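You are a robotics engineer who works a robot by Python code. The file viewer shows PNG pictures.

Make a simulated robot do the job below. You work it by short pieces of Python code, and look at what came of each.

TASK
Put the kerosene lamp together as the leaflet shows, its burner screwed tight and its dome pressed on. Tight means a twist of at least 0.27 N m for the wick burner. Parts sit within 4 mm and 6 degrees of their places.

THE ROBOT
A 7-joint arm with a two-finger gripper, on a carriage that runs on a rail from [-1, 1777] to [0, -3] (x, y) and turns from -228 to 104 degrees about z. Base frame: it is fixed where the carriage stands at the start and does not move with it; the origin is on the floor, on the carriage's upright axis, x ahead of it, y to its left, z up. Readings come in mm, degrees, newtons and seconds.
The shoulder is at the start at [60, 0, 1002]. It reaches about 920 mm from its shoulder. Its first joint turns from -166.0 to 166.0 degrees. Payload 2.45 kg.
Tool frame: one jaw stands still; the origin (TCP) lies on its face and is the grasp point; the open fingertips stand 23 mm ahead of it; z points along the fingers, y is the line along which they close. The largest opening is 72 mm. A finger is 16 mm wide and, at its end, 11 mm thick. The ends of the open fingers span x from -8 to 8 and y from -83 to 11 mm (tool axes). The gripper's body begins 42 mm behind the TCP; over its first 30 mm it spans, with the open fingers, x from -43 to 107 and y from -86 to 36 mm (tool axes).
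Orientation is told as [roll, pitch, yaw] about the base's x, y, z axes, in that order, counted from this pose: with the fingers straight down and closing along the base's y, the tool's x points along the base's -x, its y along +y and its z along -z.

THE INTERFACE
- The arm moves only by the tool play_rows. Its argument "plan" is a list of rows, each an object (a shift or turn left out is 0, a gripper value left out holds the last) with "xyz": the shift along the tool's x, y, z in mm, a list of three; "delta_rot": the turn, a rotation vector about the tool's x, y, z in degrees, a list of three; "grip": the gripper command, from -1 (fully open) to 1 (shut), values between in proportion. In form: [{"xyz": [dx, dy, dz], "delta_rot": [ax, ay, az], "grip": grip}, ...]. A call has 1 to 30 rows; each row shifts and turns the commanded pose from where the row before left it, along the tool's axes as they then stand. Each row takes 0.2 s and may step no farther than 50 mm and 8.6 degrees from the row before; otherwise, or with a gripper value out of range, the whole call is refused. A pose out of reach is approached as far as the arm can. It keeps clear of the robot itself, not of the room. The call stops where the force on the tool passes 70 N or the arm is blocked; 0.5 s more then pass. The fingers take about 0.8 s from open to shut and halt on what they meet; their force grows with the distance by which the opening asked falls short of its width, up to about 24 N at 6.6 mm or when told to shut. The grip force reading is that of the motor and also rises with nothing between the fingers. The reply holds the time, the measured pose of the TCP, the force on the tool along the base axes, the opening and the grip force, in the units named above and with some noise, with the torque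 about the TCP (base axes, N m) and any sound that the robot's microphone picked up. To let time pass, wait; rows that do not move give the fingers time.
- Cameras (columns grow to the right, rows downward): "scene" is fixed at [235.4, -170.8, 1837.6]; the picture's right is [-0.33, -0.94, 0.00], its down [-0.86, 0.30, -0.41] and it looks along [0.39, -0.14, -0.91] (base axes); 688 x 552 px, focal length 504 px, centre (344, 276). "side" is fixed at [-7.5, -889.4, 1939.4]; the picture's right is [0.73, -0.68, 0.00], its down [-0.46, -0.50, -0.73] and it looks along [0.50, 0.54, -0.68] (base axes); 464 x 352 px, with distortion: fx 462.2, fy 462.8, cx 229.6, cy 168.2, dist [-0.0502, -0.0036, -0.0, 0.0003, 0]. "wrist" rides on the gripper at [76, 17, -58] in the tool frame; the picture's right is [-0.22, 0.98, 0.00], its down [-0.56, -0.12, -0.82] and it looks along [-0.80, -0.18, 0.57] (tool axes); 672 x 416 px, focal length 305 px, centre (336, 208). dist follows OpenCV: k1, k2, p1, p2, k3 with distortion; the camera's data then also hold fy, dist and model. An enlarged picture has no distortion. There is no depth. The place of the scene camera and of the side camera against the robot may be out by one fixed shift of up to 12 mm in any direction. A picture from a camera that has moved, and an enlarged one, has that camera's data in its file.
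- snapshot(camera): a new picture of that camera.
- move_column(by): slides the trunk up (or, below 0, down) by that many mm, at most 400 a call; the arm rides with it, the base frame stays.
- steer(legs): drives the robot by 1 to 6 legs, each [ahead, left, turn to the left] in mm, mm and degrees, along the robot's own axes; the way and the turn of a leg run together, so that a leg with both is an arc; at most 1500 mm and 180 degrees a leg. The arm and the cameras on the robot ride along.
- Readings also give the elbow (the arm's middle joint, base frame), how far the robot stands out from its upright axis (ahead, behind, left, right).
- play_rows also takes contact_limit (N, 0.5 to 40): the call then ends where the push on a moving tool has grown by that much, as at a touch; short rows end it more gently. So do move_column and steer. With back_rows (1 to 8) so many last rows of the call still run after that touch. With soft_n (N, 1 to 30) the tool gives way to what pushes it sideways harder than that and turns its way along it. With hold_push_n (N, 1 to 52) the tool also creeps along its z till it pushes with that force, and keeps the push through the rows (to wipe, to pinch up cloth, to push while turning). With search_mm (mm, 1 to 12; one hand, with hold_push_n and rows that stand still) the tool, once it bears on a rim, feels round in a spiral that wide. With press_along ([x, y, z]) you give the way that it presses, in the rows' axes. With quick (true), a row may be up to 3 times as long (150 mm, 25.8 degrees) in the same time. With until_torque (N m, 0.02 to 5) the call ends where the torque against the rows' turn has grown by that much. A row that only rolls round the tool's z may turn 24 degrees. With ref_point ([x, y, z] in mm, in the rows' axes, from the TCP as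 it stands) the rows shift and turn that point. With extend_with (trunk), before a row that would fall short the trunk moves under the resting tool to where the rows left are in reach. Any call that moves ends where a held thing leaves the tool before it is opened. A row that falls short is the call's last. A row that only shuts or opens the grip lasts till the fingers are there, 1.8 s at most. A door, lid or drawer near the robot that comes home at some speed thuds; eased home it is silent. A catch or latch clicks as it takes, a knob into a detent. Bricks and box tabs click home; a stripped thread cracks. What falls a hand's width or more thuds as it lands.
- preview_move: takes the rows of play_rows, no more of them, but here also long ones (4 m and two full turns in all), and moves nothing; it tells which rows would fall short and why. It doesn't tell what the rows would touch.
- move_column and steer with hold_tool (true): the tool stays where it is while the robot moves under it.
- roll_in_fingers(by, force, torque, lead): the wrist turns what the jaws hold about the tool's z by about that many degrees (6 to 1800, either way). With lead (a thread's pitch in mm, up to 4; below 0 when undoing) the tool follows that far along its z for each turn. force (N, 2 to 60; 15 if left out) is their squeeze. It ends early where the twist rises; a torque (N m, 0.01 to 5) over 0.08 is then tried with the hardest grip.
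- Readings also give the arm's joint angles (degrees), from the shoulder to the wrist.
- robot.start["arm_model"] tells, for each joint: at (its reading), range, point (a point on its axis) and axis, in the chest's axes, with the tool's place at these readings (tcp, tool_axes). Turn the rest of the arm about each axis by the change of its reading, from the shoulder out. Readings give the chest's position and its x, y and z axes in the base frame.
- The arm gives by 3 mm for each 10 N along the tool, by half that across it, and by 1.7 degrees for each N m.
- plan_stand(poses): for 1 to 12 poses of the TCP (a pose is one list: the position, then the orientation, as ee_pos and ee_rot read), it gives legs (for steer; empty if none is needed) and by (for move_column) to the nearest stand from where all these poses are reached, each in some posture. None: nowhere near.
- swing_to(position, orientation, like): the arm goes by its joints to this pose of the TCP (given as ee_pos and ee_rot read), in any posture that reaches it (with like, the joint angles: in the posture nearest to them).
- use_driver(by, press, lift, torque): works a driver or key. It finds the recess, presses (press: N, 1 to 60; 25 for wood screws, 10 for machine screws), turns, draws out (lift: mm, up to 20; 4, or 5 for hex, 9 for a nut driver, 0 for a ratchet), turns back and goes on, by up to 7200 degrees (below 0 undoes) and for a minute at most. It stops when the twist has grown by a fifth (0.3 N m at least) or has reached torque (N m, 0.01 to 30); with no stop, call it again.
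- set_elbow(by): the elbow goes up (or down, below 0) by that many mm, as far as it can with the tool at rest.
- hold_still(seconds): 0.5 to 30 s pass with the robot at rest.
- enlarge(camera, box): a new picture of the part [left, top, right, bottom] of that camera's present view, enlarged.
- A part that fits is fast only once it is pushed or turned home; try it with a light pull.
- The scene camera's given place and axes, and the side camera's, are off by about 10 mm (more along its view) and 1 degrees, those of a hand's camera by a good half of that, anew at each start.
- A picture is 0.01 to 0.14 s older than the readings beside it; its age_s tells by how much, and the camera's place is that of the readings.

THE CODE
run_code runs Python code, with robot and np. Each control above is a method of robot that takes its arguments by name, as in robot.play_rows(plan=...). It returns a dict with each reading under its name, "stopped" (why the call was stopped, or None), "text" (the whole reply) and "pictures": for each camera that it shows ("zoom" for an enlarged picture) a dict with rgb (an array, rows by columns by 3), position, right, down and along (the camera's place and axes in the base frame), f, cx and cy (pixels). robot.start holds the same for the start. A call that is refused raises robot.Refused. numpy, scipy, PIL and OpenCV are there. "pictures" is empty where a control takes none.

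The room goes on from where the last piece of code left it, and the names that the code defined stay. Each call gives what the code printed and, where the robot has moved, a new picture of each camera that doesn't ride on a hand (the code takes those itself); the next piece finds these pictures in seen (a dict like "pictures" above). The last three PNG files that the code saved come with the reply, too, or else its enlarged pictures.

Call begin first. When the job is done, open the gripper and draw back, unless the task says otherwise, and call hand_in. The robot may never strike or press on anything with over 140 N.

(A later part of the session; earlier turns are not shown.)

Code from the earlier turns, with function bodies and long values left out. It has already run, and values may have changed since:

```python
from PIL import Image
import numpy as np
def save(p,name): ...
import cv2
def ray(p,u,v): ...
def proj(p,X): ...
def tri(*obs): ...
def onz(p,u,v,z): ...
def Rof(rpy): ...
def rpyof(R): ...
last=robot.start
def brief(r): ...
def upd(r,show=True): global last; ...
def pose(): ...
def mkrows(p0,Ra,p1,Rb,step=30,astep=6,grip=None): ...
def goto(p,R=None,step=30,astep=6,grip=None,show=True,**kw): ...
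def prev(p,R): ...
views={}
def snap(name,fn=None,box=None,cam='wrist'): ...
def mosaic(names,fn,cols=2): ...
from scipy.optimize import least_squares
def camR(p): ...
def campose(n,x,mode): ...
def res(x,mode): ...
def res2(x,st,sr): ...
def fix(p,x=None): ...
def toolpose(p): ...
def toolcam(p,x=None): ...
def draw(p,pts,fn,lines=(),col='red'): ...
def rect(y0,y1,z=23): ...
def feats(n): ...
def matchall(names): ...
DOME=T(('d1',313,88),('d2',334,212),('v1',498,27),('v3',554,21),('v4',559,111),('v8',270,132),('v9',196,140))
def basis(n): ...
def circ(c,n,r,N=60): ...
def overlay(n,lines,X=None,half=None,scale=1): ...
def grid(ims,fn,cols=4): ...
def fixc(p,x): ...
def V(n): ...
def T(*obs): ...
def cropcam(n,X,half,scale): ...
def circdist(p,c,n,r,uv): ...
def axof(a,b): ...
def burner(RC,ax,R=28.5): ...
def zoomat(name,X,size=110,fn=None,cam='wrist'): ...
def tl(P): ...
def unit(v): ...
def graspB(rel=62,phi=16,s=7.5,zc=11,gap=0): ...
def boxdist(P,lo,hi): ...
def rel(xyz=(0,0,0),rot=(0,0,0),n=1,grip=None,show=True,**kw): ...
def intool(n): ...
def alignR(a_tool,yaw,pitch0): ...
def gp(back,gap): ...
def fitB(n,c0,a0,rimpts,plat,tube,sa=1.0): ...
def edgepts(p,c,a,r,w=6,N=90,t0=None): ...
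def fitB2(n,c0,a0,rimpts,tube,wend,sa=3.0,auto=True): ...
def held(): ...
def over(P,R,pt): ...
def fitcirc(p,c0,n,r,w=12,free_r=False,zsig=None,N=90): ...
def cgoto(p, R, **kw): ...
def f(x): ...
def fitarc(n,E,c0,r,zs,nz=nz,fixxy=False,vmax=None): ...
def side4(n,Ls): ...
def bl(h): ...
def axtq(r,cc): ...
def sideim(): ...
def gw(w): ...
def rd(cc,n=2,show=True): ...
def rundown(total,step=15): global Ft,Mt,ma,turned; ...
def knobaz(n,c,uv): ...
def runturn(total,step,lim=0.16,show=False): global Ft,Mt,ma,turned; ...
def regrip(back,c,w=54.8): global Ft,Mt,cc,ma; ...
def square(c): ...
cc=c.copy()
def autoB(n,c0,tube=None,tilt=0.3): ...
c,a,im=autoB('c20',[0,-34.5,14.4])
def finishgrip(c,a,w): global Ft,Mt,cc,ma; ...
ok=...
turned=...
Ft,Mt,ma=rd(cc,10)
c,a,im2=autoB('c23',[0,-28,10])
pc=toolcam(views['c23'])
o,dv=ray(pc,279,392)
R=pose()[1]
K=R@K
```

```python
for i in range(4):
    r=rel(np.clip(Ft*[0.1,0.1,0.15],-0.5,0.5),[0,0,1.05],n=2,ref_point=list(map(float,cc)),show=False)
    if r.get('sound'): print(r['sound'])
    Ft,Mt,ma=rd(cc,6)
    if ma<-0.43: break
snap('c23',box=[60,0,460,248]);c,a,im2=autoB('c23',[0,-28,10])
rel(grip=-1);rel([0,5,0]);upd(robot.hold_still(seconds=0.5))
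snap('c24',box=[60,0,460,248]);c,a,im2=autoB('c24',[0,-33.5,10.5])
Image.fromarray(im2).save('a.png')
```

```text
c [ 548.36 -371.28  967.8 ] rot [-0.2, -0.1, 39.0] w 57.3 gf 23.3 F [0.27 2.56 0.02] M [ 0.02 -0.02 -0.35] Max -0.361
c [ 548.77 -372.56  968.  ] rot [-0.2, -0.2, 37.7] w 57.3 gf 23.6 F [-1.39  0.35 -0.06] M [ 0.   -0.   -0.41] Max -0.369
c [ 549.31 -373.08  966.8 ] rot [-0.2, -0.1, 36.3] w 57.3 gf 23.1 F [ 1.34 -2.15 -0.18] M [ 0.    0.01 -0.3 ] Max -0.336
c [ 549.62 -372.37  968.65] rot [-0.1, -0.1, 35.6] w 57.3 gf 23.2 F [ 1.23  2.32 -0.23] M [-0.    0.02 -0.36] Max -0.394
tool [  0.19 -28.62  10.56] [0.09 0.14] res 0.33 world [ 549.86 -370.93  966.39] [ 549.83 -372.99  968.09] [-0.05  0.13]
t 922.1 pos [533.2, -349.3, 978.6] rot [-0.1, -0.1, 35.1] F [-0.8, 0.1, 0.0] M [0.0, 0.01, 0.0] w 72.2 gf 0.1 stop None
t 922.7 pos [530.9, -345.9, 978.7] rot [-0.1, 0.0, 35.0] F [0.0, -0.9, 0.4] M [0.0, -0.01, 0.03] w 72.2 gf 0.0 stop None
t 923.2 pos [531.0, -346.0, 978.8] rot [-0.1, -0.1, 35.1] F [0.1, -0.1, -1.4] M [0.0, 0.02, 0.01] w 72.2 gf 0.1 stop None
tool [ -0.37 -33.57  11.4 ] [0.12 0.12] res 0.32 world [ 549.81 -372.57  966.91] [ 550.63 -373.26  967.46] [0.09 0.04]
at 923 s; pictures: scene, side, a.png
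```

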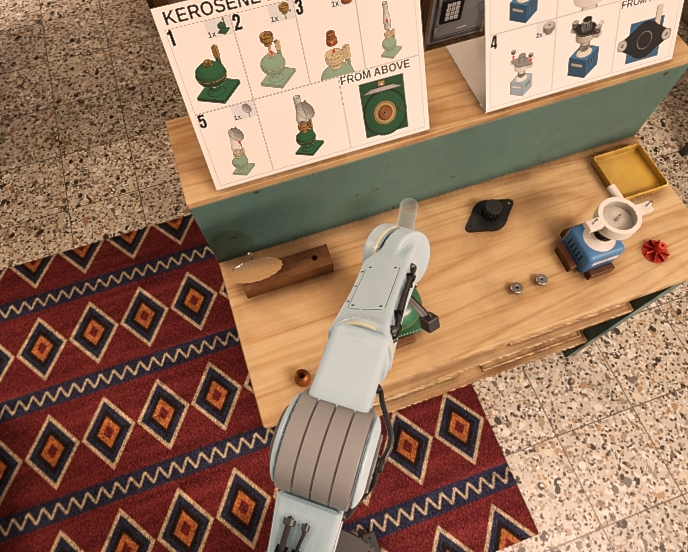

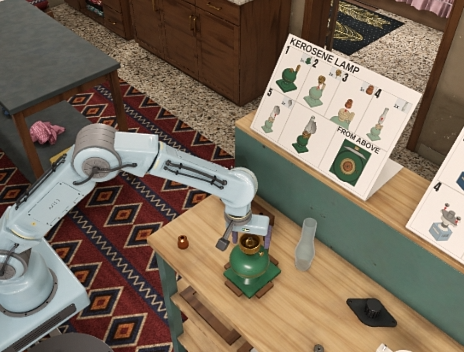

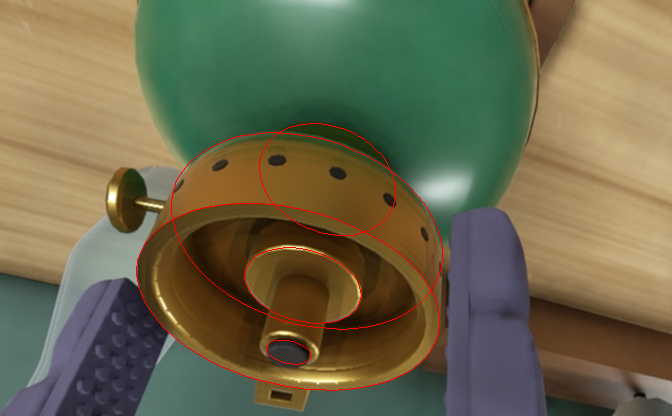

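```python
print(knobaz('c24',c,(125,199)))
BC=np.array([549.9,-371.7,967.2])
rel([0,0,-60],n=4)
goto([520,-250,1040],[0,0,0])
goto([485,-120,900],[0,0,0]);upd(robot.hold_still(seconds=0.5),False)
zoomat('d3',DOME-[0,0,15],170)
goto([440,-125,870],[0,0,0]);upd(robot.hold_still(seconds=0.5),False)
zoomat('d4',DOME-[0,0,15],170)
mosaic(['d3','d4'],'a.png');zoomat('ds',DOME-[0,0,15],78,'b.png',cam='side')
```

```text
(np.float64(-84.98115755244591), np.float64(39.247364105216676))
t 924.4 pos [528.2, -345.2, 1038.2] rot [-0.2, 0.0, 34.9] F [0.2, 0.7, 0.5] M [-0.01, 0.0, 0.0] w 72.2 gf 0.1 stop None
t 926.1 pos [520.5, -250.4, 1040.2] rot [-0.1, 0.0, -0.1] F [0.4, -0.6, -0.8] M [-0.04, -0.01, 0.02] w 72.2 gf 0.0 stop None
t 928.0 pos [485.6, -117.0, 897.7] rot [-0.1, 0.1, 0.0] F [-0.2, 0.8, 0.4] M [0.02, -0.02, -0.01] w 72.2 gf 0.0 stop None
t 929.2 pos [440.9, -124.8, 870.1] rot [0.5, -0.3, 0.0] F [0.3, -0.7, -0.5] M [-0.01, -0.02, -0.03] w 72.2 gf 0.0 stop None
at 930 s; pictures: scene, side, a.png, b.png
```

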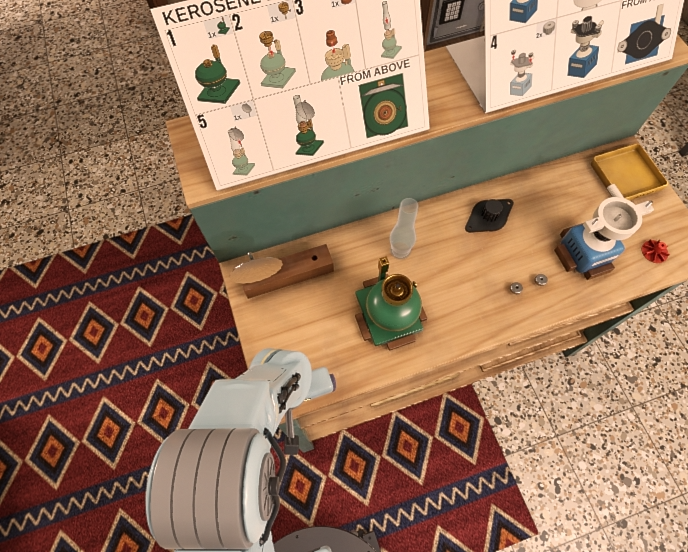

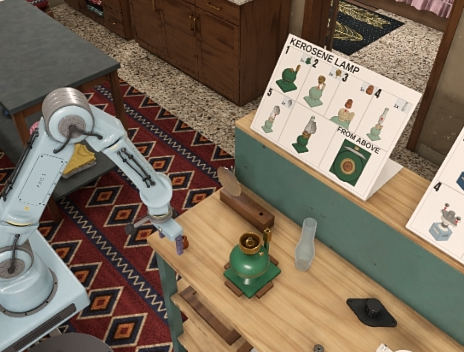

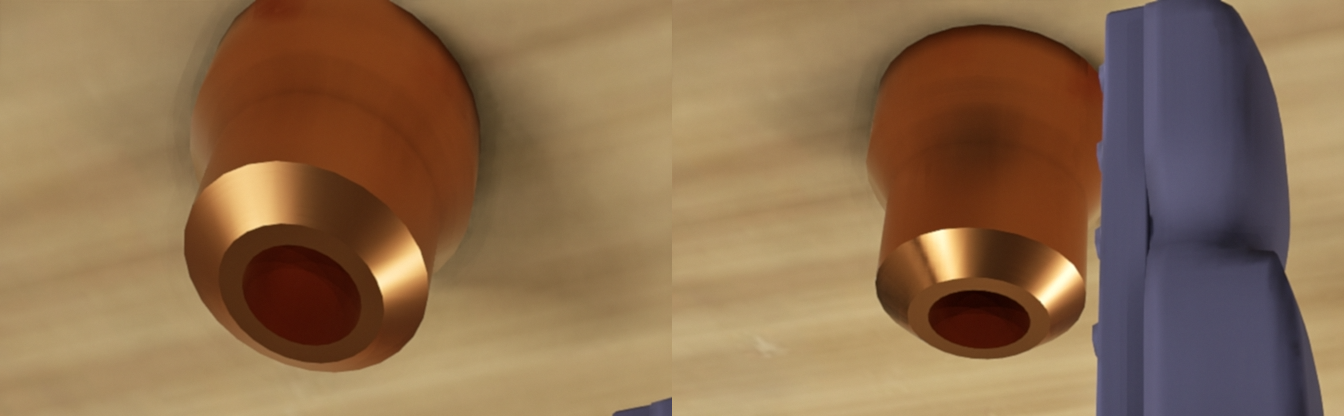

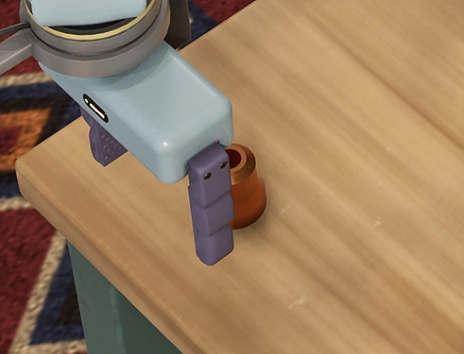

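```python
up=np.array([0,0,1.])
D=T(('d3',301,295),('d4',307,319),('d2',334,212),('d1',313,88))
obs={'hole':[('d3',[(242,283),(290,245),(360,305),(310,345)]),('d4',[(257,320),(307,290),(358,320),(307,347)])],
'top':[('d3',[(219,275),(280,224),(383,308),(315,363),(340,240)]),('d4',[(237,319),(307,277),(378,318),(307,359)])],
'sh':[('d3',[(184,245),(210,182),(278,161),(360,185),(428,270),(400,350),(335,372)]),('d4',[(204,285),(240,240),(307,227),(380,243),(414,290)])],
'neckb':[('d3',[(235,112),(300,91),(370,112),(420,160)]),('d4',[(245,157),(307,141),(370,153)])],
'bot':[('d3',[(230,25),(430,30),(465,75)]),('d4',[(210,75),(250,35),(307,25),(370,35),(420,62)])]}
keys=list(obs)
def f(x):
    out=[]
    for i,k in enumerate(keys):
        z=x[2] if k in('hole','top') else x[2]-x[8+i-2]
        r=x[3+i] if k!='neckb' else x[5]
        for n,E in obs[k]:
            off=x[11:14]*(1 if n=='d3' else -1)
            out.append(circdist(V(n),np.r_[x[:2],z]+off,up,r,E)/0.2)
    return np.concatenate(out+[x[11:14]/0.7,[x[6]*1e-3]])
s=least_squares(f,[487,-152.6,832,6,8,12,0,15,4,18,34,0,0,0],jac='3-point');print(s.x,np.abs(s.fun).max())
DX=s.x.copy()
def domeL(c,n=up): 
    c=np.array(c);return [circ(c,n,DX[3]),circ(c,n,DX[4]),circ(c-n*DX[8],n,DX[5]),circ(c-n*DX[9],n,DX[5]),circ(c-n*DX[10],n,DX[7])]
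grid([overlay('d3',domeL(DX[:3]+DX[11:14])),overlay('d4',domeL(DX[:3]-DX[11:14]))],'a.png',2)
```

```text
[ 486.47 -153.67  834.95] [0.71 1.58 1.5  0.53]
[ 485.31 -153.66  835.81    6.34    8.86   13.41   -0.     16.98    4.1    17.93   35.51    0.3     0.96   -0.07] 1.7821995421049377
at 930 s; pictures: a.png
```

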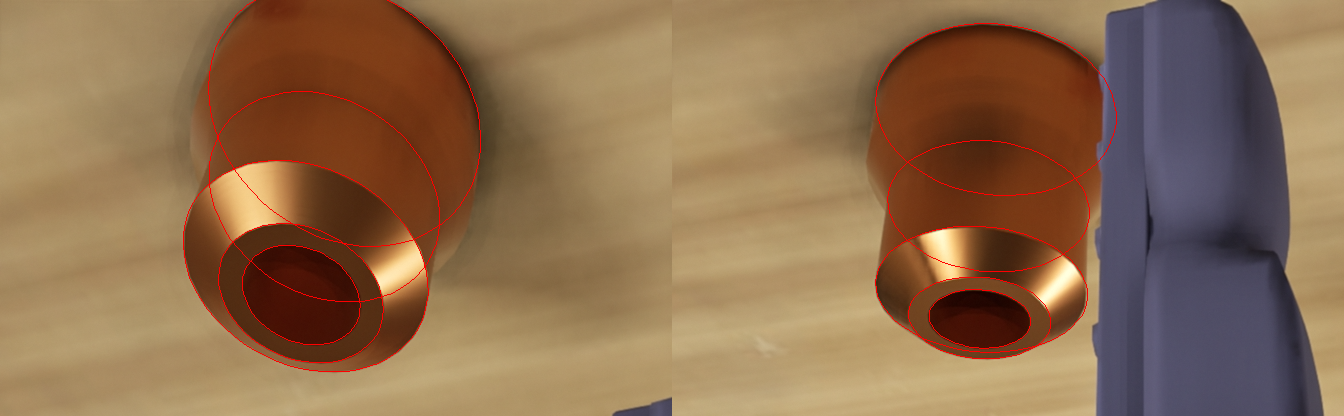

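```python
DOME=np.array([485.6,-153.7,835.3])
Rv=Rof([0,0,0])
goto(DOME+[0,21,40],Rv,grip=gw(46))
goto(DOME+[0,20,9],Rv,contact_limit=3,step=10);upd(robot.hold_still(seconds=0.5),False)
def autoD(n,c0,tilt=0.3,a0=None):
    pc=toolcam(views[n]);best=None;t,R=toolpose(views[n]);t2,R2=views[n]['tcp']
    if a0 is None: a0=R2.T@[0,0,-1]
    CS=[(0,DX[3]),(0,DX[4]),(DX[8],DX[5])]
    starts=[np.array([i,j,k])*1.2 for i in(0,-1,1) for j in(0,-1,1) for k in(0,-1,1)]
    for dc in starts:
        c=np.array(c0,float)+dc;a=a0.copy()
        for w in(8,5,3):
            Es=[edgepts(pc,c+z*a,a,r,w,40) for z,r in CS]
            if min(len(e) for e in Es)<5: break
            def un(x): return x[:3],unit([np.radians(x[3]),np.radians(x[4]),1])
            def f(x):
                c,a=un(x);return np.concatenate([circdist(pc,c+z*a,a,r,E)/0.1 for (z,r),E in zip(CS,Es)]+[(x[3:]-np.degrees(a0[:2]))/(0.1 if w>5 else tilt)])
            s=least_squares(f,np.r_[c,np.degrees(a[:2])],jac='3-point',loss='cauchy');c,a=un(s.x)
        else:
            n_in=(np.abs(s.fun)<1.2).sum()
            if best is None or n_in>best[0]: best=(n_in,c,a)
            if n_in>95: break
    m,c,a=best
    print('tool',c,a[:2]*57.3,'inl',m,'world',t+R@c,t2+R2@c,(R@a)[:2]*57.3)
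    return c,a,draw(pc,[],None,domeL(c,-a))
snap('d5',box=[180,60,460,233]);t,R=toolpose(views['d5'])
c,a,im=autoD('d5',R.T@(DOME-t));Image.fromarray(im).save('a.png')
```

```text
t 930.6 pos [486.2, -134.3, 877.3] rot [0.0, 0.0, 0.1] F [-0.4, -0.8, 0.2] M [0.01, 0.0, -0.01] w 45.7 gf 0.2 stop None
t 932.3 pos [485.4, -133.4, 845.7] rot [0.0, 0.0, 0.0] F [0.2, -0.1, -0.1] M [-0.02, -0.02, -0.02] w 45.7 gf 0.1 stop None
tool [ -2.18 -22.31   9.34] [-0.06  0.04] inl 106 world [ 486.21 -153.58  834.95] [ 487.48 -155.71  836.56] [0.19 0.01]
at 933 s; pictures: scene, side, a.png
```

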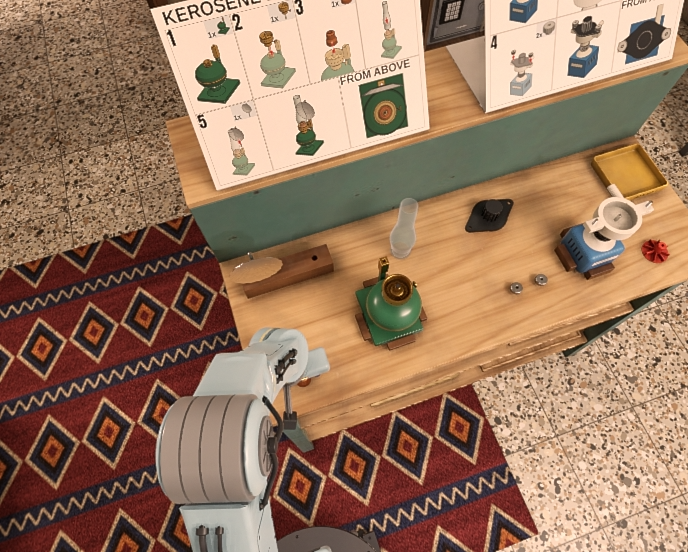

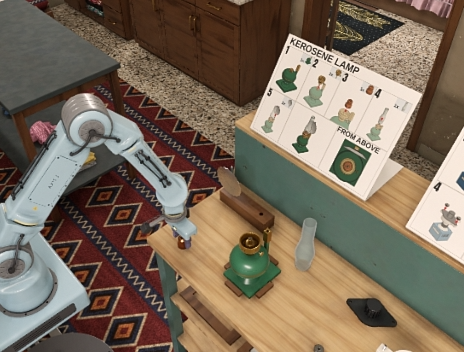

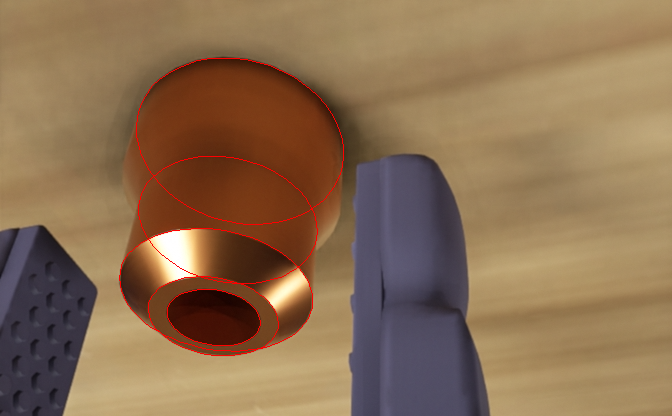

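```python
rel([c[0],c[1]+13.3+0.6,c[2]-8.7],n=2,contact_limit=3)
rel(grip=gw(31));rel(grip=1)
rel([0,0,-25],n=3);r=upd(robot.hold_still(seconds=1));print(r['mean force'])
snap('d6',box=[180,60,460,233]);cD,aD,im=autoD('d6',[0,-13.2,8.7],tilt=1.0);Image.fromarray(im).save('a.png')
```

```text
t 933.6 pos [487.4, -143.2, 844.0] rot [0.0, 0.0, 0.1] F [-0.1, -0.2, 0.5] M [-0.05, 0.03, 0.01] w 45.7 gf 0.0 stop None
t 934.1 pos [487.5, -143.2, 843.9] rot [0.0, 0.0, 0.1] F [0.3, 0.0, -0.3] M [0.01, -0.03, -0.04] w 30.6 gf 0.1 stop None
t 934.7 pos [487.5, -143.2, 843.9] rot [0.0, 0.0, 0.1] F [-0.1, 0.3, -0.6] M [0.0, -0.02, 0.02] w 25.7 gf 24.5 stop None
t 935.7 pos [487.8, -143.7, 868.1] rot [0.0, 0.0, 0.1] F [0.8, -0.5, 0.0] M [-0.03, 0.01, 0.02] w 25.7 gf 24.0 stop None
t 936.7 pos [487.8, -143.8, 867.8] rot [0.0, 0.0, 0.1] F [-0.1, 0.1, 0.0] M [-0.01, -0.02, -0.02] w 25.7 gf 24.0 stop None
[0.21, 0.0, 0.13]
tool [  0.83 -12.88   7.54] [ 0.11 -0.31] inl 95 world [ 487.01 -154.95  861.83] [ 486.99 -156.69  860.26] [-0.1  -0.23]
at 937 s; pictures: scene, side, a.png
```

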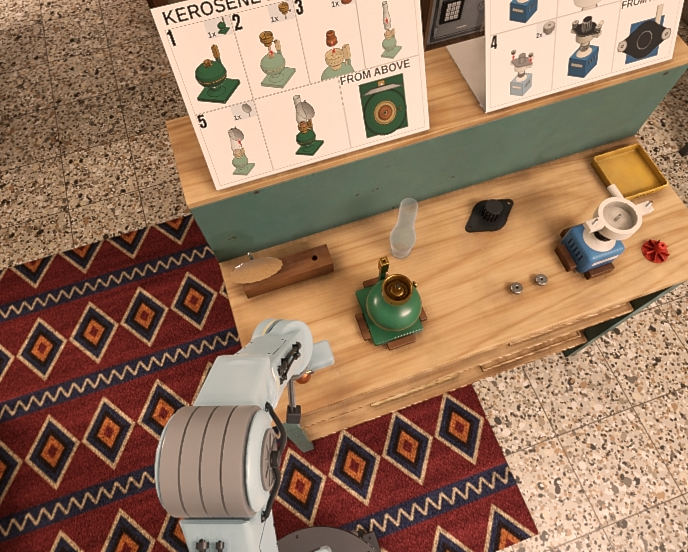

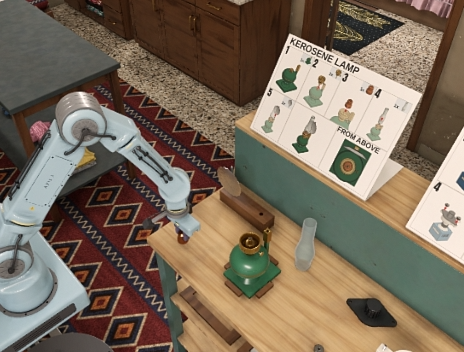

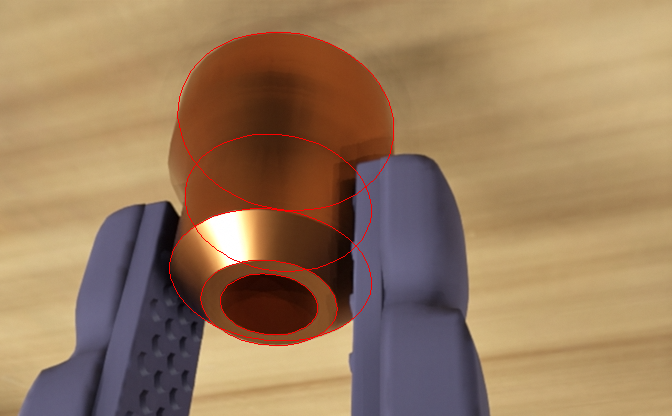

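```python
goto([530,-205,880],Rv,step=15)
if held(): goto([540,-230,1032],Rv,step=20)
if held(): goto(over(BC+[0,0,20],Rv,cD+35.5*aD),Rv,step=15)
upd(robot.hold_still(seconds=0.5),False)
snap('d7',box=[130,0,470,210]);t,R=toolpose(views['d7'])
c,a,im=autoB('d7',R.T@(BC-t));Image.fromarray(im).save('a.png')
print('dome axis',cD+35.5*aD)
zoomat('cs',BC+[0,0,10],78,'b.png',cam='side')
```

```text
t 938.2 pos [529.2, -204.6, 880.7] rot [0.1, 0.1, 0.1] F [-0.6, 0.2, -0.4] M [-0.01, -0.02, -0.02] w 25.7 gf 23.6 stop None
t 940.2 pos [538.9, -229.7, 1035.7] rot [0.0, 0.0, 0.1] F [0.5, -0.1, 0.4] M [0.0, 0.01, -0.03] w 25.7 gf 24.0 stop None
t 942.4 pos [551.5, -359.1, 1027.1] rot [0.1, 0.0, -0.4] F [-0.2, -0.2, -0.8] M [0.03, 0.02, 0.0] w 25.7 gf 23.4 stop None
tool [  1.48 -14.44  60.7 ] [ 0.27 -0.1 ] res 0.35 world [ 549.39 -370.77  966.78] [ 549.71 -373.03  966.31] [-0.32 -0.  ]
dome axis [  0.9  -13.08  43.04]
at 943 s; pictures: scene, side, a.png, b.png
```

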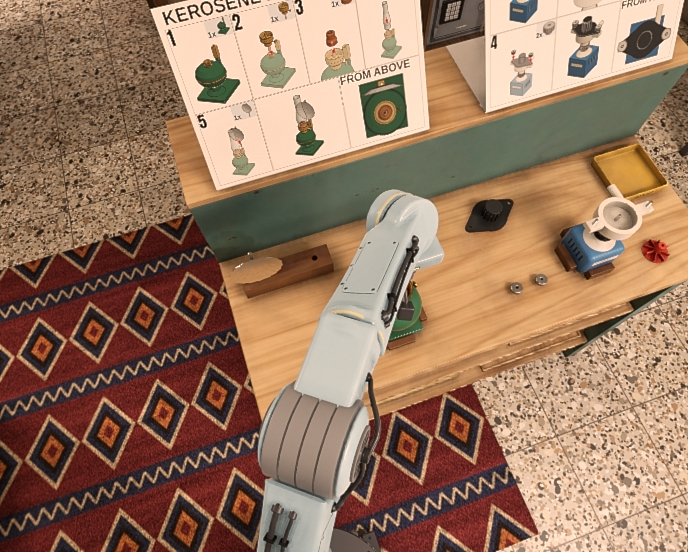

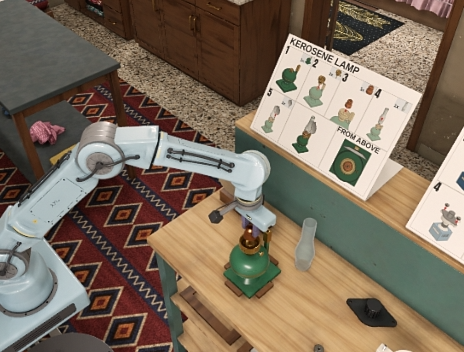

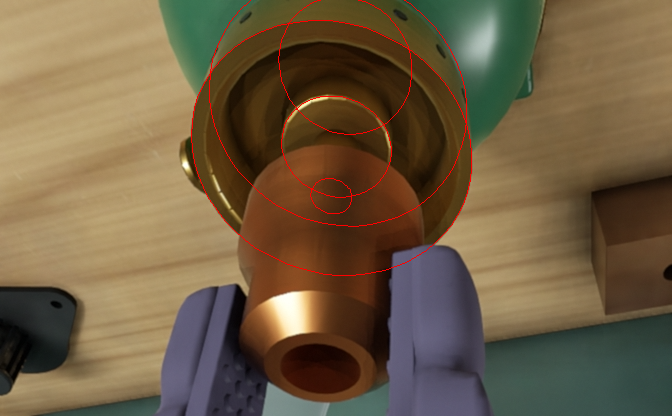

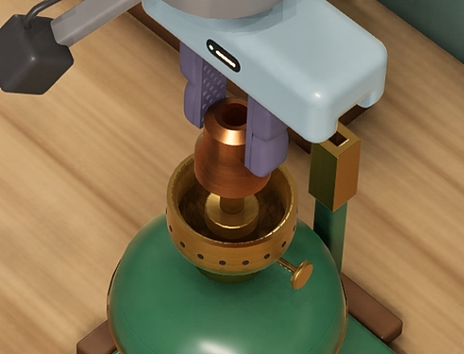

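```python
rel([0.6,-1.35,0]);rel([0,0,22],n=4,contact_limit=3);upd(robot.hold_still(seconds=0.5),False)
snap('d8',box=[130,20,470,230])
def rimfit(n,c0,zs=0.7,occ=None):
    pc=toolcam(views[n]);a=views[n]['tcp'][1].T@[0,0,-1];c=np.array(c0,float)
    for w in(9,5,3):
        E=edgepts(pc,c,a,28.8,w,120)
        if occ is not None: E=E[[cv2.pointPolygonTest(np.array(occ,np.float32),(float(u),float(v)),False)<0 for u,v in E]]
        def f(x): return np.r_[circdist(pc,x,a,28.8,E)/0.15,(x[2]-c0[2])/zs]
        s=least_squares(f,c,jac='3-point',loss='cauchy');c=s.x
    print('rim',c,len(E),np.median(np.abs(s.fun)).round(2));return c,draw(pc,[],None,[circ(c,a,28.8),circ(c+19*a,a,28.8)])
c,im=rimfit('d8',[0.9,-13.1,38.7]);grid([views['d8']['rgb'],im],'a.png',2)
zoomat('cs',BC+[0,0,10],78,'b.png',cam='side')
```

```text
t 943.4 pos [550.7, -359.5, 1028.0] rot [0.0, 0.0, -0.4] F [-0.4, -1.2, 0.3] M [0.01, -0.01, -0.02] w 25.7 gf 23.9 stop None
t 944.8 pos [551.3, -359.4, 1005.4] rot [0.0, 0.1, -0.4] F [-0.1, 0.1, -0.8] M [-0.03, -0.02, -0.01] w 25.7 gf 23.9 stop None
rim [  1.53 -13.52  38.82] 79 0.3
at 945 s; pictures: scene, side, a.png, b.png
```

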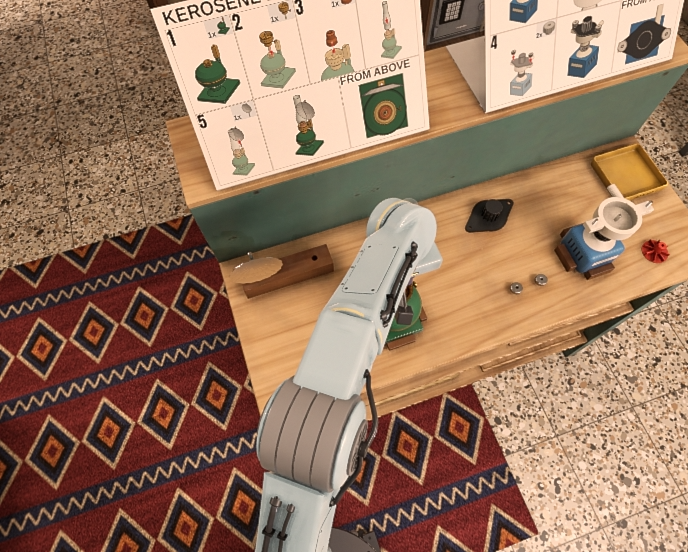

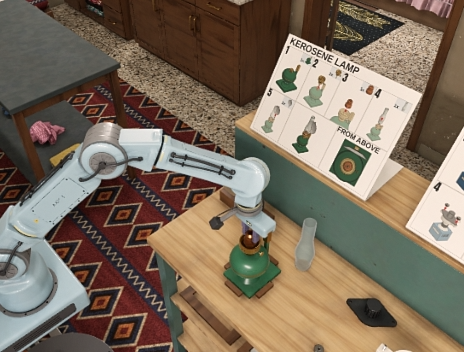

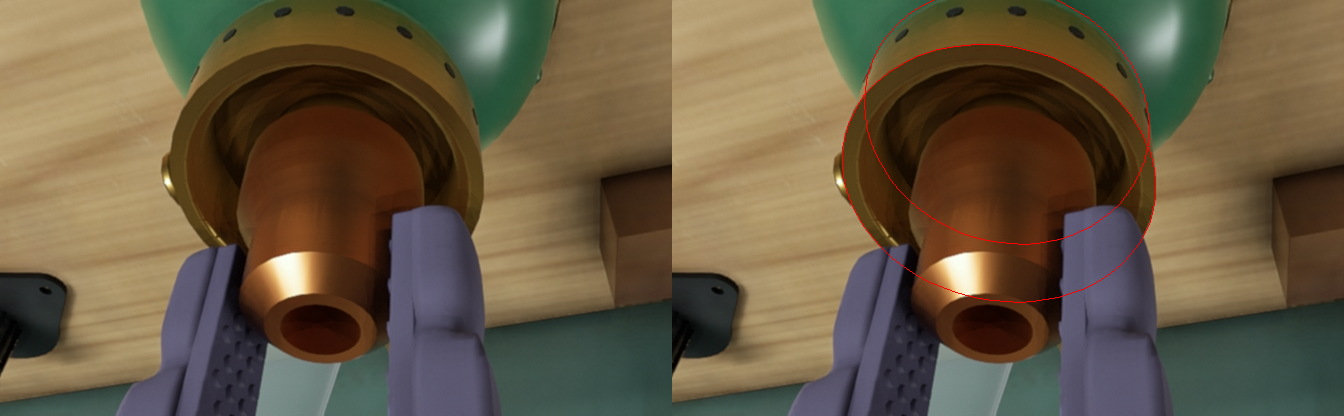

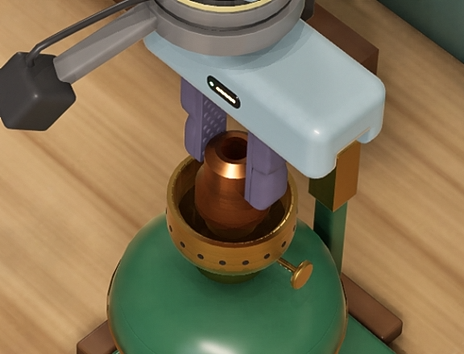

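```python
cc=cD.copy();rel([0.5,-0.4,0],show=False);Ft=np.zeros(3);trav=0
def stepdown(n,dz,fmax,k=0.1):
    global Ft,Mt,ma,trav
    for i in range(n):
        r=rel(np.r_[np.clip(Ft[:2]*k,-0.4,0.4)*(np.abs(Ft[:2])>0.6),dz],show=False);trav+=dz
        snd=[l for l in r['text'].split('\n') if 'sound' in l or 'click' in l]
        r2=robot.hold_still(seconds=0.5);snd+=[l for l in r2['text'].split('\n') if 'sound' in l or 'click' in l]
        upd(r2,False);R=pose()[1];Ft=R.T@np.array(r2['mean force']);Mt=R.T@np.array(r2['moment'])
        print(round(trav,1),last['ee_pos'],last['ee_rot'],'w',last['grip_width'],'F',Ft,'M',Mt,snd,r['stopped'] or '')
        if Ft[2]<-fmax or np.abs(Ft[:2]).max()>8 or r['stopped']: return False
    return True
stepdown(14,1.0,12)
snap('d9',box=[130,20,470,230]);c,im=rimfit('d9',[0.9,-13.1,38.8-trav-Ft[2]*0.3],zs=1.5);c2,a2,im2=autoD('d9',cD,tilt=1.0);grid([im,im2],'a.png',2)
zoomat('cs',BC+[0,0,10],78,'b.png',cam='side')
```

```text
1.0 [549.9, -358.2, 1004.2] [-0.1, 0.1, -0.3] w 25.7 F [ 0.37 -0.55  0.44] M [ 0.02 -0.01  0.01] [] 
2.0 [550.7, -360.2, 1002.5] [-0.1, 0.1, -0.3] w 25.7 F [-0.19  0.36  0.08] M [ 0.02  0.04 -0.  ] [] 
3.0 [550.2, -359.5, 1001.3] [-0.1, 0.1, -0.3] w 25.7 F [-0.03 -0.01  0.37] M [-0.01 -0.01 -0.02] [] 
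4.0 [548.7, -359.0, 1002.1] [-0.1, 0.1, -0.3] w 25.7 F [-0.38 -0.37  0.28] M [ 0.04 -0.    0.02] [] 
5.0 [551.1, -358.3, 1000.0] [-0.1, 0.1, -0.3] w 25.7 F [ 0.22  0.36 -0.28] M [-0.02  0.01  0.02] [] 
6.0 [551.2, -359.0, 999.1] [-0.1, 0.1, -0.3] w 25.7 F [ 0.35 -0.39  0.72] M [ 0.02 -0.02 -0.02] [] 
7.0 [549.0, -358.5, 999.6] [-0.1, 0.0, -0.3] w 25.7 F [-1.14 -0.78  0.57] M [ 0.03 -0.07 -0.01] [] 
8.0 [550.0, -359.0, 996.9] [-0.1, 0.0, -0.3] w 25.7 F [-0.16 -0.22 -0.06] M [-0.01 -0.01  0.01] [] 
9.0 [550.5, -359.9, 996.0] [-0.1, 0.1, -0.3] w 25.7 F [-0.02  0.27  0.2 ] M [-0.02  0.    0.03] [] 
10.0 [549.6, -359.4, 994.6] [0.1, 0.0, -0.3] w 25.7 F [-2.45 -1.24 -0.06] M [ 0.03 -0.09 -0.03] [] 
11.0 [550.2, -359.6, 994.3] [0.2, 0.0, -0.3] w 25.7 F [-2.08  1.38 -1.83] M [ 0.01 -0.05 -0.01] [] 
12.0 [550.2, -359.5, 994.3] [0.1, 0.1, -0.3] w 25.7 F [-0.43  0.45 -2.23] M [ 0.03 -0.02  0.  ] [] 
13.0 [550.2, -359.5, 994.3] [0.1, 0.1, -0.3] w 25.7 F [-0.2   0.01 -4.71] M [-0.01 -0.02 -0.05] [] 
14.0 [550.2, -359.5, 994.3] [0.0, 0.1, -0.3] w 25.7 F [-0.38  0.6  -6.45] M [-0.02  0.03 -0.01] [] 
rim [  0.47 -13.06  28.05] 78 0.33
tool [  0.82 -12.87   7.51] [ 0.3  -0.19] inl 91 world [ 549.45 -370.88  987.58] [ 549.29 -372.37  986.79] [-0.22 -0.17]
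at 959 s; pictures: scene, side, a.png, b.png
```

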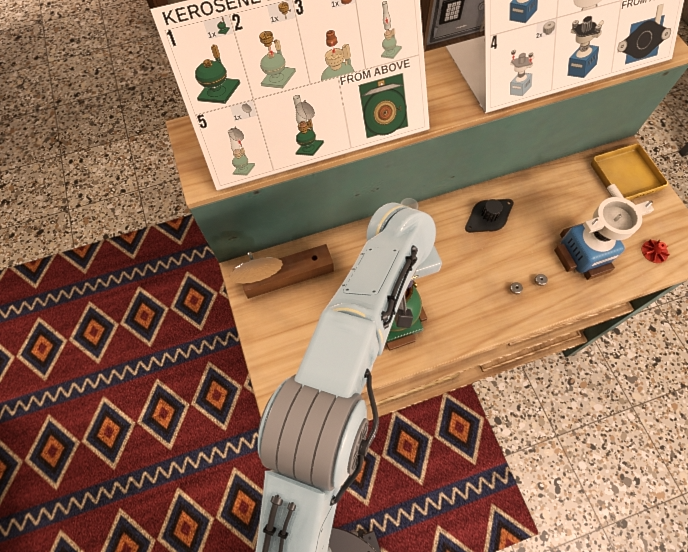

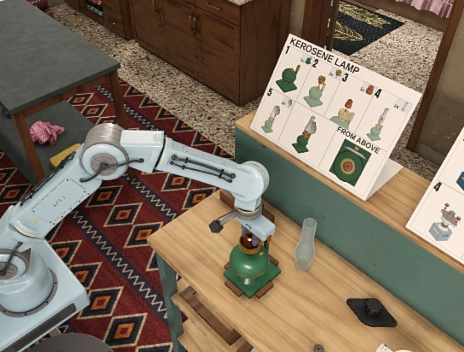

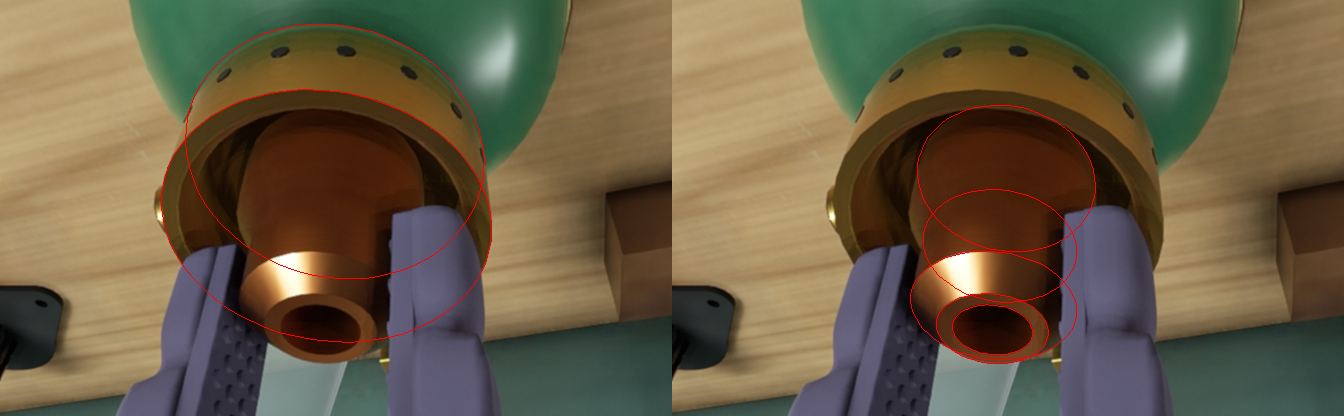

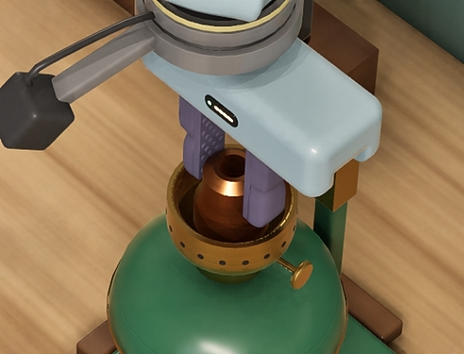

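```python
stepdown(12,1.0,28)
print(last['text'])
snap('d10',box=[130,20,470,230]);c,im=rimfit('d10',[0.5,-13.1,26],zs=3);c2,a2,im2=autoD('d10',cD,tilt=1.0);grid([im,im2],'a.png',2);print('top above rim',c[2]-c2[2])
```

```text
15.0 [550.1, -359.4, 994.2] [-0.1, -0.1, -0.3] w 25.7 F [-0.64  0.45 -8.15] M [-0.04  0.02 -0.03] [] 
16.0 [550.1, -359.4, 994.1] [-0.2, -0.2, -0.3] w 25.7 F [ -0.01   0.55 -10.41] M [ 0.03  0.06 -0.04] [] 
17.0 [550.1, -359.4, 994.1] [-0.4, -0.2, -0.1] w 25.7 F [  0.02   0.9  -12.46] M [ 0.07  0.03 -0.04] [] 
18.0 [550.1, -359.4, 994.1] [-0.4, -0.2, -0.1] w 25.7 F [ -0.11   0.45 -11.79] M [ 0.04  0.02 -0.07] [] 
19.0 [549.7, -360.3, 994.9] [-0.5, -0.3, -0.1] w 25.7 F [ -0.31   0.79 -13.85] M [ 0.09 -0.03 -0.05] [] 
20.0 [549.7, -359.6, 993.2] [-0.6, -0.5, -0.1] w 25.7 F [ -2.76  -0.29 -14.45] M [ 0.11 -0.03 -0.07] [] 
21.0 [550.4, -360.0, 992.1] [-0.5, -0.4, -0.2] w 25.7 F [ -0.33   0.88 -15.41] M [ 0.08 -0.01 -0.08] [] 
22.0 [550.5, -360.1, 991.9] [-0.4, -0.3, -0.3] w 25.7 F [  0.89   0.87 -15.41] M [ 0.01  0.03 -0.04] [] 
23.0 [549.5, -360.2, 991.0] [-0.5, -0.3, -0.3] w 25.7 F [ -0.04   1.2  -15.9 ] M [ 0.08 -0.   -0.05] [] 
24.0 [550.5, -360.1, 989.7] [-0.5, -0.5, -0.2] w 25.7 F [ -0.68   1.01 -15.56] M [ 0.04 -0.04 -0.06] [] 
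25.0 [550.5, -360.6, 987.8] [-0.4, -0.3, -0.1] w 25.2 F [ -0.51   0.69 -15.92] M [ 0.07 -0.   -0.06] [] 
26.0 [549.7, -360.1, 987.9] [-0.5, -0.4, -0.2] w 25.2 F [ -0.37   0.71 -17.16] M [ 0.12 -0.01 -0.07] [] 
clock: 970.1
ee_pos: [549.7, -360.1, 987.9]
ee_rot: [-0.5, -0.4, -0.2]
ft_force: [0.4, 1.2, 16.8]
mean force: [0.25, 0.86, 17.16]
moment: [-0.12, -0.01, 0.07]
grip_width: 25.2
gripper_force: 24.4
joint angles: [30.3, 42.4, -10.6, 74.6, -13.0, 74.3, -62.2]
elbow: [314.4, -157.2, 1276.1]
trunk travel left (down, up): [-486.0, 104.0]
robot x, y, heading: [0.3, 1.6, 0.0]
stands out: [612.0, 228.0, 1987.0, 437.0]
chest position: [-0.2, 0.4, 1004.7]
chest axes: [[1.0, 0.0, 0.0008], [0.0, 1.0, -0.0006], [-0.0008, 0.0006, 1.0]]
rim [  1.45 -11.78  25.71] 41 1.18
tool [ 8.56 -8.35  2.86] [0.47 3.04] inl 28 world [ 541.15 -366.88  985.07] [ 541.14 -368.44  985.05] [-0.12  2.51]
top above rim 22.84946962902307
at 970 s; pictures: scene, side, a.png
```

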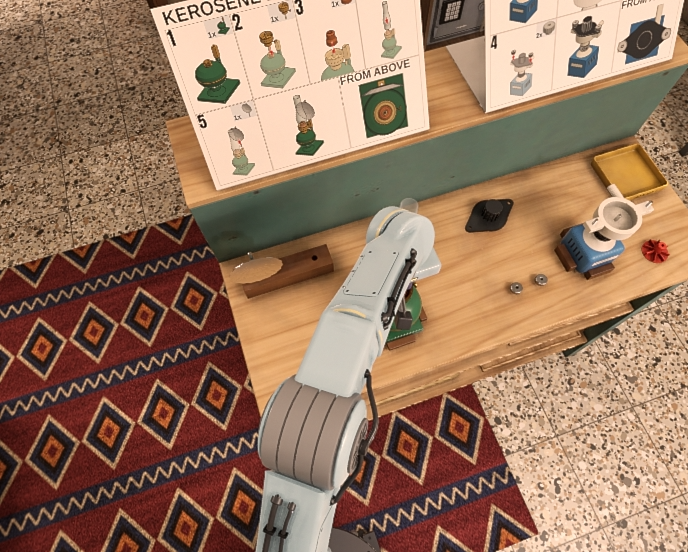

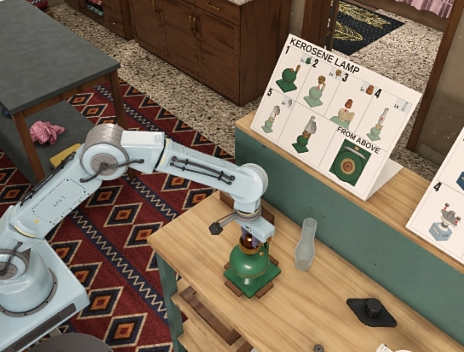

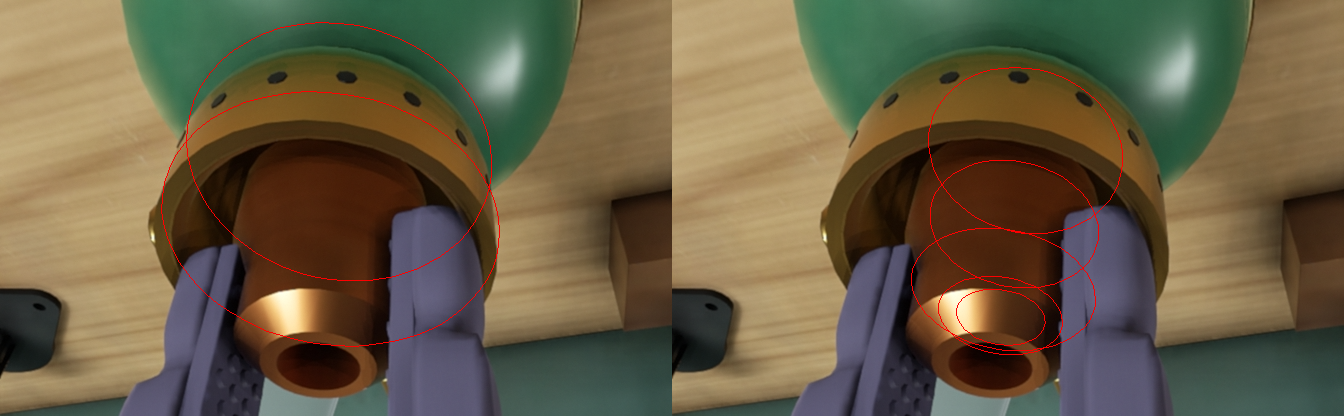

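```python
c,im=rimfit('d10',[0.8,-13.1,21.5],zs=3);c2,a2,im2=autoD('d10',[0.8,-12.9,1.3],tilt=1.0);print('top above rim',c[2]-c2[2])
rel([0,0,-5.5],n=3);r=upd(robot.hold_still(seconds=0.5));print(r['mean force'])
rel(grip=gw(31));rel([0,1.5,0]);rel([0,0,-30],n=4,contact_limit=4);upd(robot.hold_still(seconds=0.5))
snap('d11',box=[130,20,470,230]);t,R=toolpose(views['d11'])
c,im3=rimfit('d11',R.T@(BC-t),zs=3);c2,a2,im4=autoD('d11',c-[0,0,20.5]);print('top above rim',c[2]-c2[2])
grid([im,im2,im3,im4],'a.png',2)
```

```text
rim [  0.31 -12.73  21.1 ] 81 0.29
tool [  0.66 -12.63   0.43] [0.91 0.45] inl 90 world [ 549.02 -371.16  987.6 ] [ 549.   -372.73  987.58] [-0.57 -0.08]
top above rim 20.66837942865673
t 970.8 pos [549.7, -360.1, 987.9] rot [-0.4, -0.3, -0.1] F [-0.5, -1.4, 5.1] M [-0.12, -0.11, 0.05] w 25.2 gf 24.0 stop None
t 971.3 pos [549.7, -360.1, 987.9] rot [-0.4, -0.3, -0.1] F [-0.2, -0.9, 5.3] M [-0.06, -0.12, 0.03] w 25.2 gf 23.7 stop None
[0.05, -0.92, 5.48]
t 976.9 pos [549.7, -359.9, 988.0] rot [-0.4, -0.3, 0.0] F [0.1, 1.0, -0.2] M [0.02, 0.0, 0.03] w 25.7 gf 0.0 stop None
t 977.5 pos [549.8, -359.8, 988.0] rot [-0.6, -0.1, -0.2] F [-1.6, -2.2, 6.1] M [-0.04, -0.12, 0.03] w 25.7 gf 0.0 stop None
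t 978.5 pos [550.9, -358.9, 988.4] rot [-0.7, -0.2, -0.3] F [-0.1, -0.7, -1.5] M [-0.1, -0.09, -0.05] w 25.7 gf 0.1 stop stopped in row 2: the force on the tool changed by as much as was asked; the commanded pose now lies on the row's line, as far along as the tool got
t 979.0 pos [550.9, -358.9, 988.4] rot [-0.7, -0.2, -0.3] F [-0.6, -1.1, -1.1] M [-0.09, -0.05, 0.0] w 25.7 gf 0.0 stop None
rim [  0.35 -12.93  21.08] 77 0.26
tool [  0.69 -12.94   0.51] [0.4  0.47] inl 91 world [ 550.48 -369.88  986.91] [ 550.14 -371.84  988.04] [-0.2  -0.05]
top above rim 20.56898279544504
at 979 s; pictures: scene, side, a.png
```

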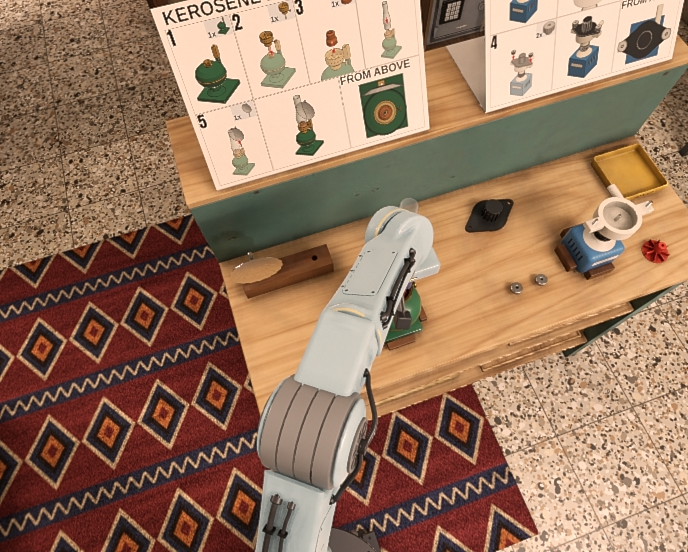

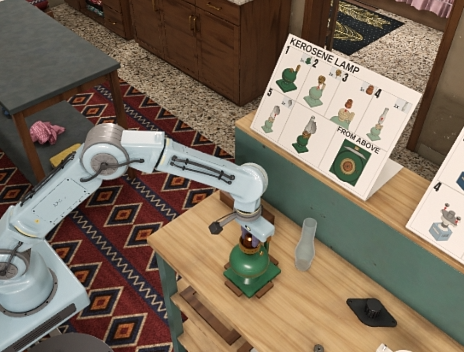

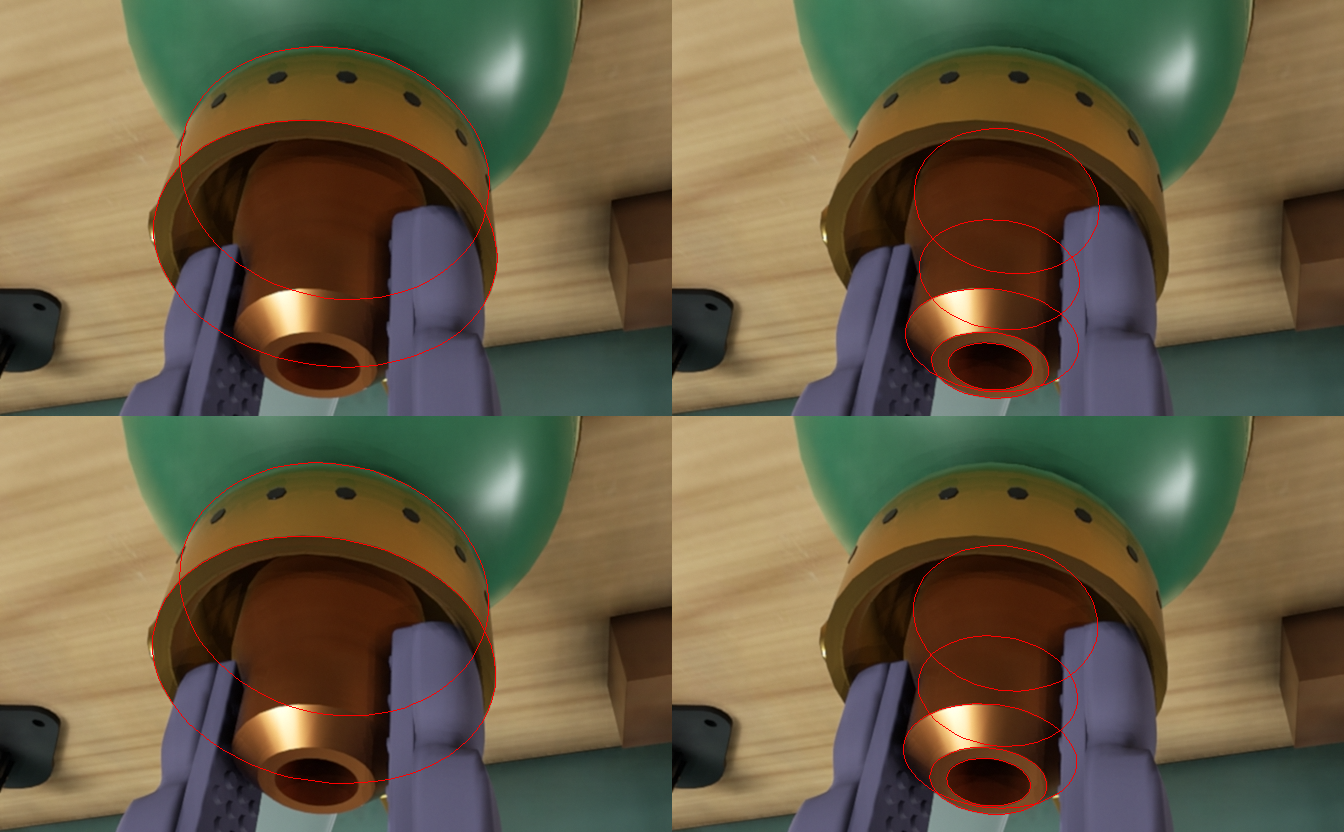

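```python
rel(grip=gw(25.6));r=upd(robot.hold_still(seconds=0.5));Ft=pose()[1].T@np.array(r['mean force']);trav=0
for i in range(8):
    stepdown(1,-0.8,12)
    if Ft[2]>4.5: break
snap('d12',box=[130,20,470,230])
c,im3=rimfit('d12',[0.4,-13,21-trav-1],zs=3);c2,a2,im4=autoD('d12',c-[0,0,20.5]);print('top above rim',c[2]-c2[2])
grid([im3,im4],'a.png',2)
```

```text
t 980.4 pos [550.9, -358.9, 988.8] rot [-0.4, -0.1, -0.3] F [-0.9, -1.8, -0.5] M [-0.11, 0.04, -0.01] w 26.0 gf 0.1 stop None
t 980.9 pos [551.4, -359.4, 987.3] rot [-0.1, 0.0, -0.3] F [-1.5, -1.5, 1.6] M [-0.06, 0.04, -0.04] w 26.3 gf 0.0 stop None
-0.8 [551.2, -359.8, 987.8] [-0.4, -0.1, -0.3] w 25.1 F [ 0.5  -1.68 -2.52] M [-0.1   0.02 -0.07] [] 
-1.6 [549.8, -359.2, 988.3] [-0.1, 0.0, -0.3] w 25.5 F [ 0.24 -0.4  -0.31] M [-0.03  0.03 -0.01] [] stopped in row 1: the held thing left the tool; the commanded pose is now the measured one
-2.4 [551.2, -359.3, 990.9] [0.0, 0.0, -0.3] w 28.7 F [-0.4  -0.38  0.62] M [ 0.    0.   -0.01] [] 
-3.2 [551.2, -359.4, 990.9] [0.0, 0.0, -0.3] w 25.9 F [ 0.04 -0.22  0.15] M [-0.01 -0.01  0.02] [] 
-4.0 [549.8, -359.2, 991.4] [0.0, 0.0, -0.3] w 25.9 F [0.07 0.02 0.42] M [ 0.02 -0.01  0.  ] [] 
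-4.8 [549.8, -359.0, 992.8] [0.0, 0.0, -0.3] w 25.9 F [-0.03 -0.19  0.55] M [-0.02 -0.02  0.06] [] 
-5.6 [549.8, -359.0, 992.8] [0.0, 0.0, -0.3] w 25.9 F [-0.08 -0.12  0.07] M [-0.01  0.02  0.  ] [] 
-6.4 [551.3, -358.9, 994.6] [0.0, 0.0, -0.3] w 25.9 F [-0.03 -0.01  0.16] M [-0.01  0.01  0.03] [] 
rim [  0.09 -13.15  27.21] 78 0.31
tool [  0.36 -13.02   6.71] [ 0.32 -0.11] inl 92 world [ 550.02 -370.81  986.97] [ 550.87 -371.91  987.89] [-0.27 -0.14]
top above rim 20.502948835518442
at 990 s; pictures: scene, side, a.png
```

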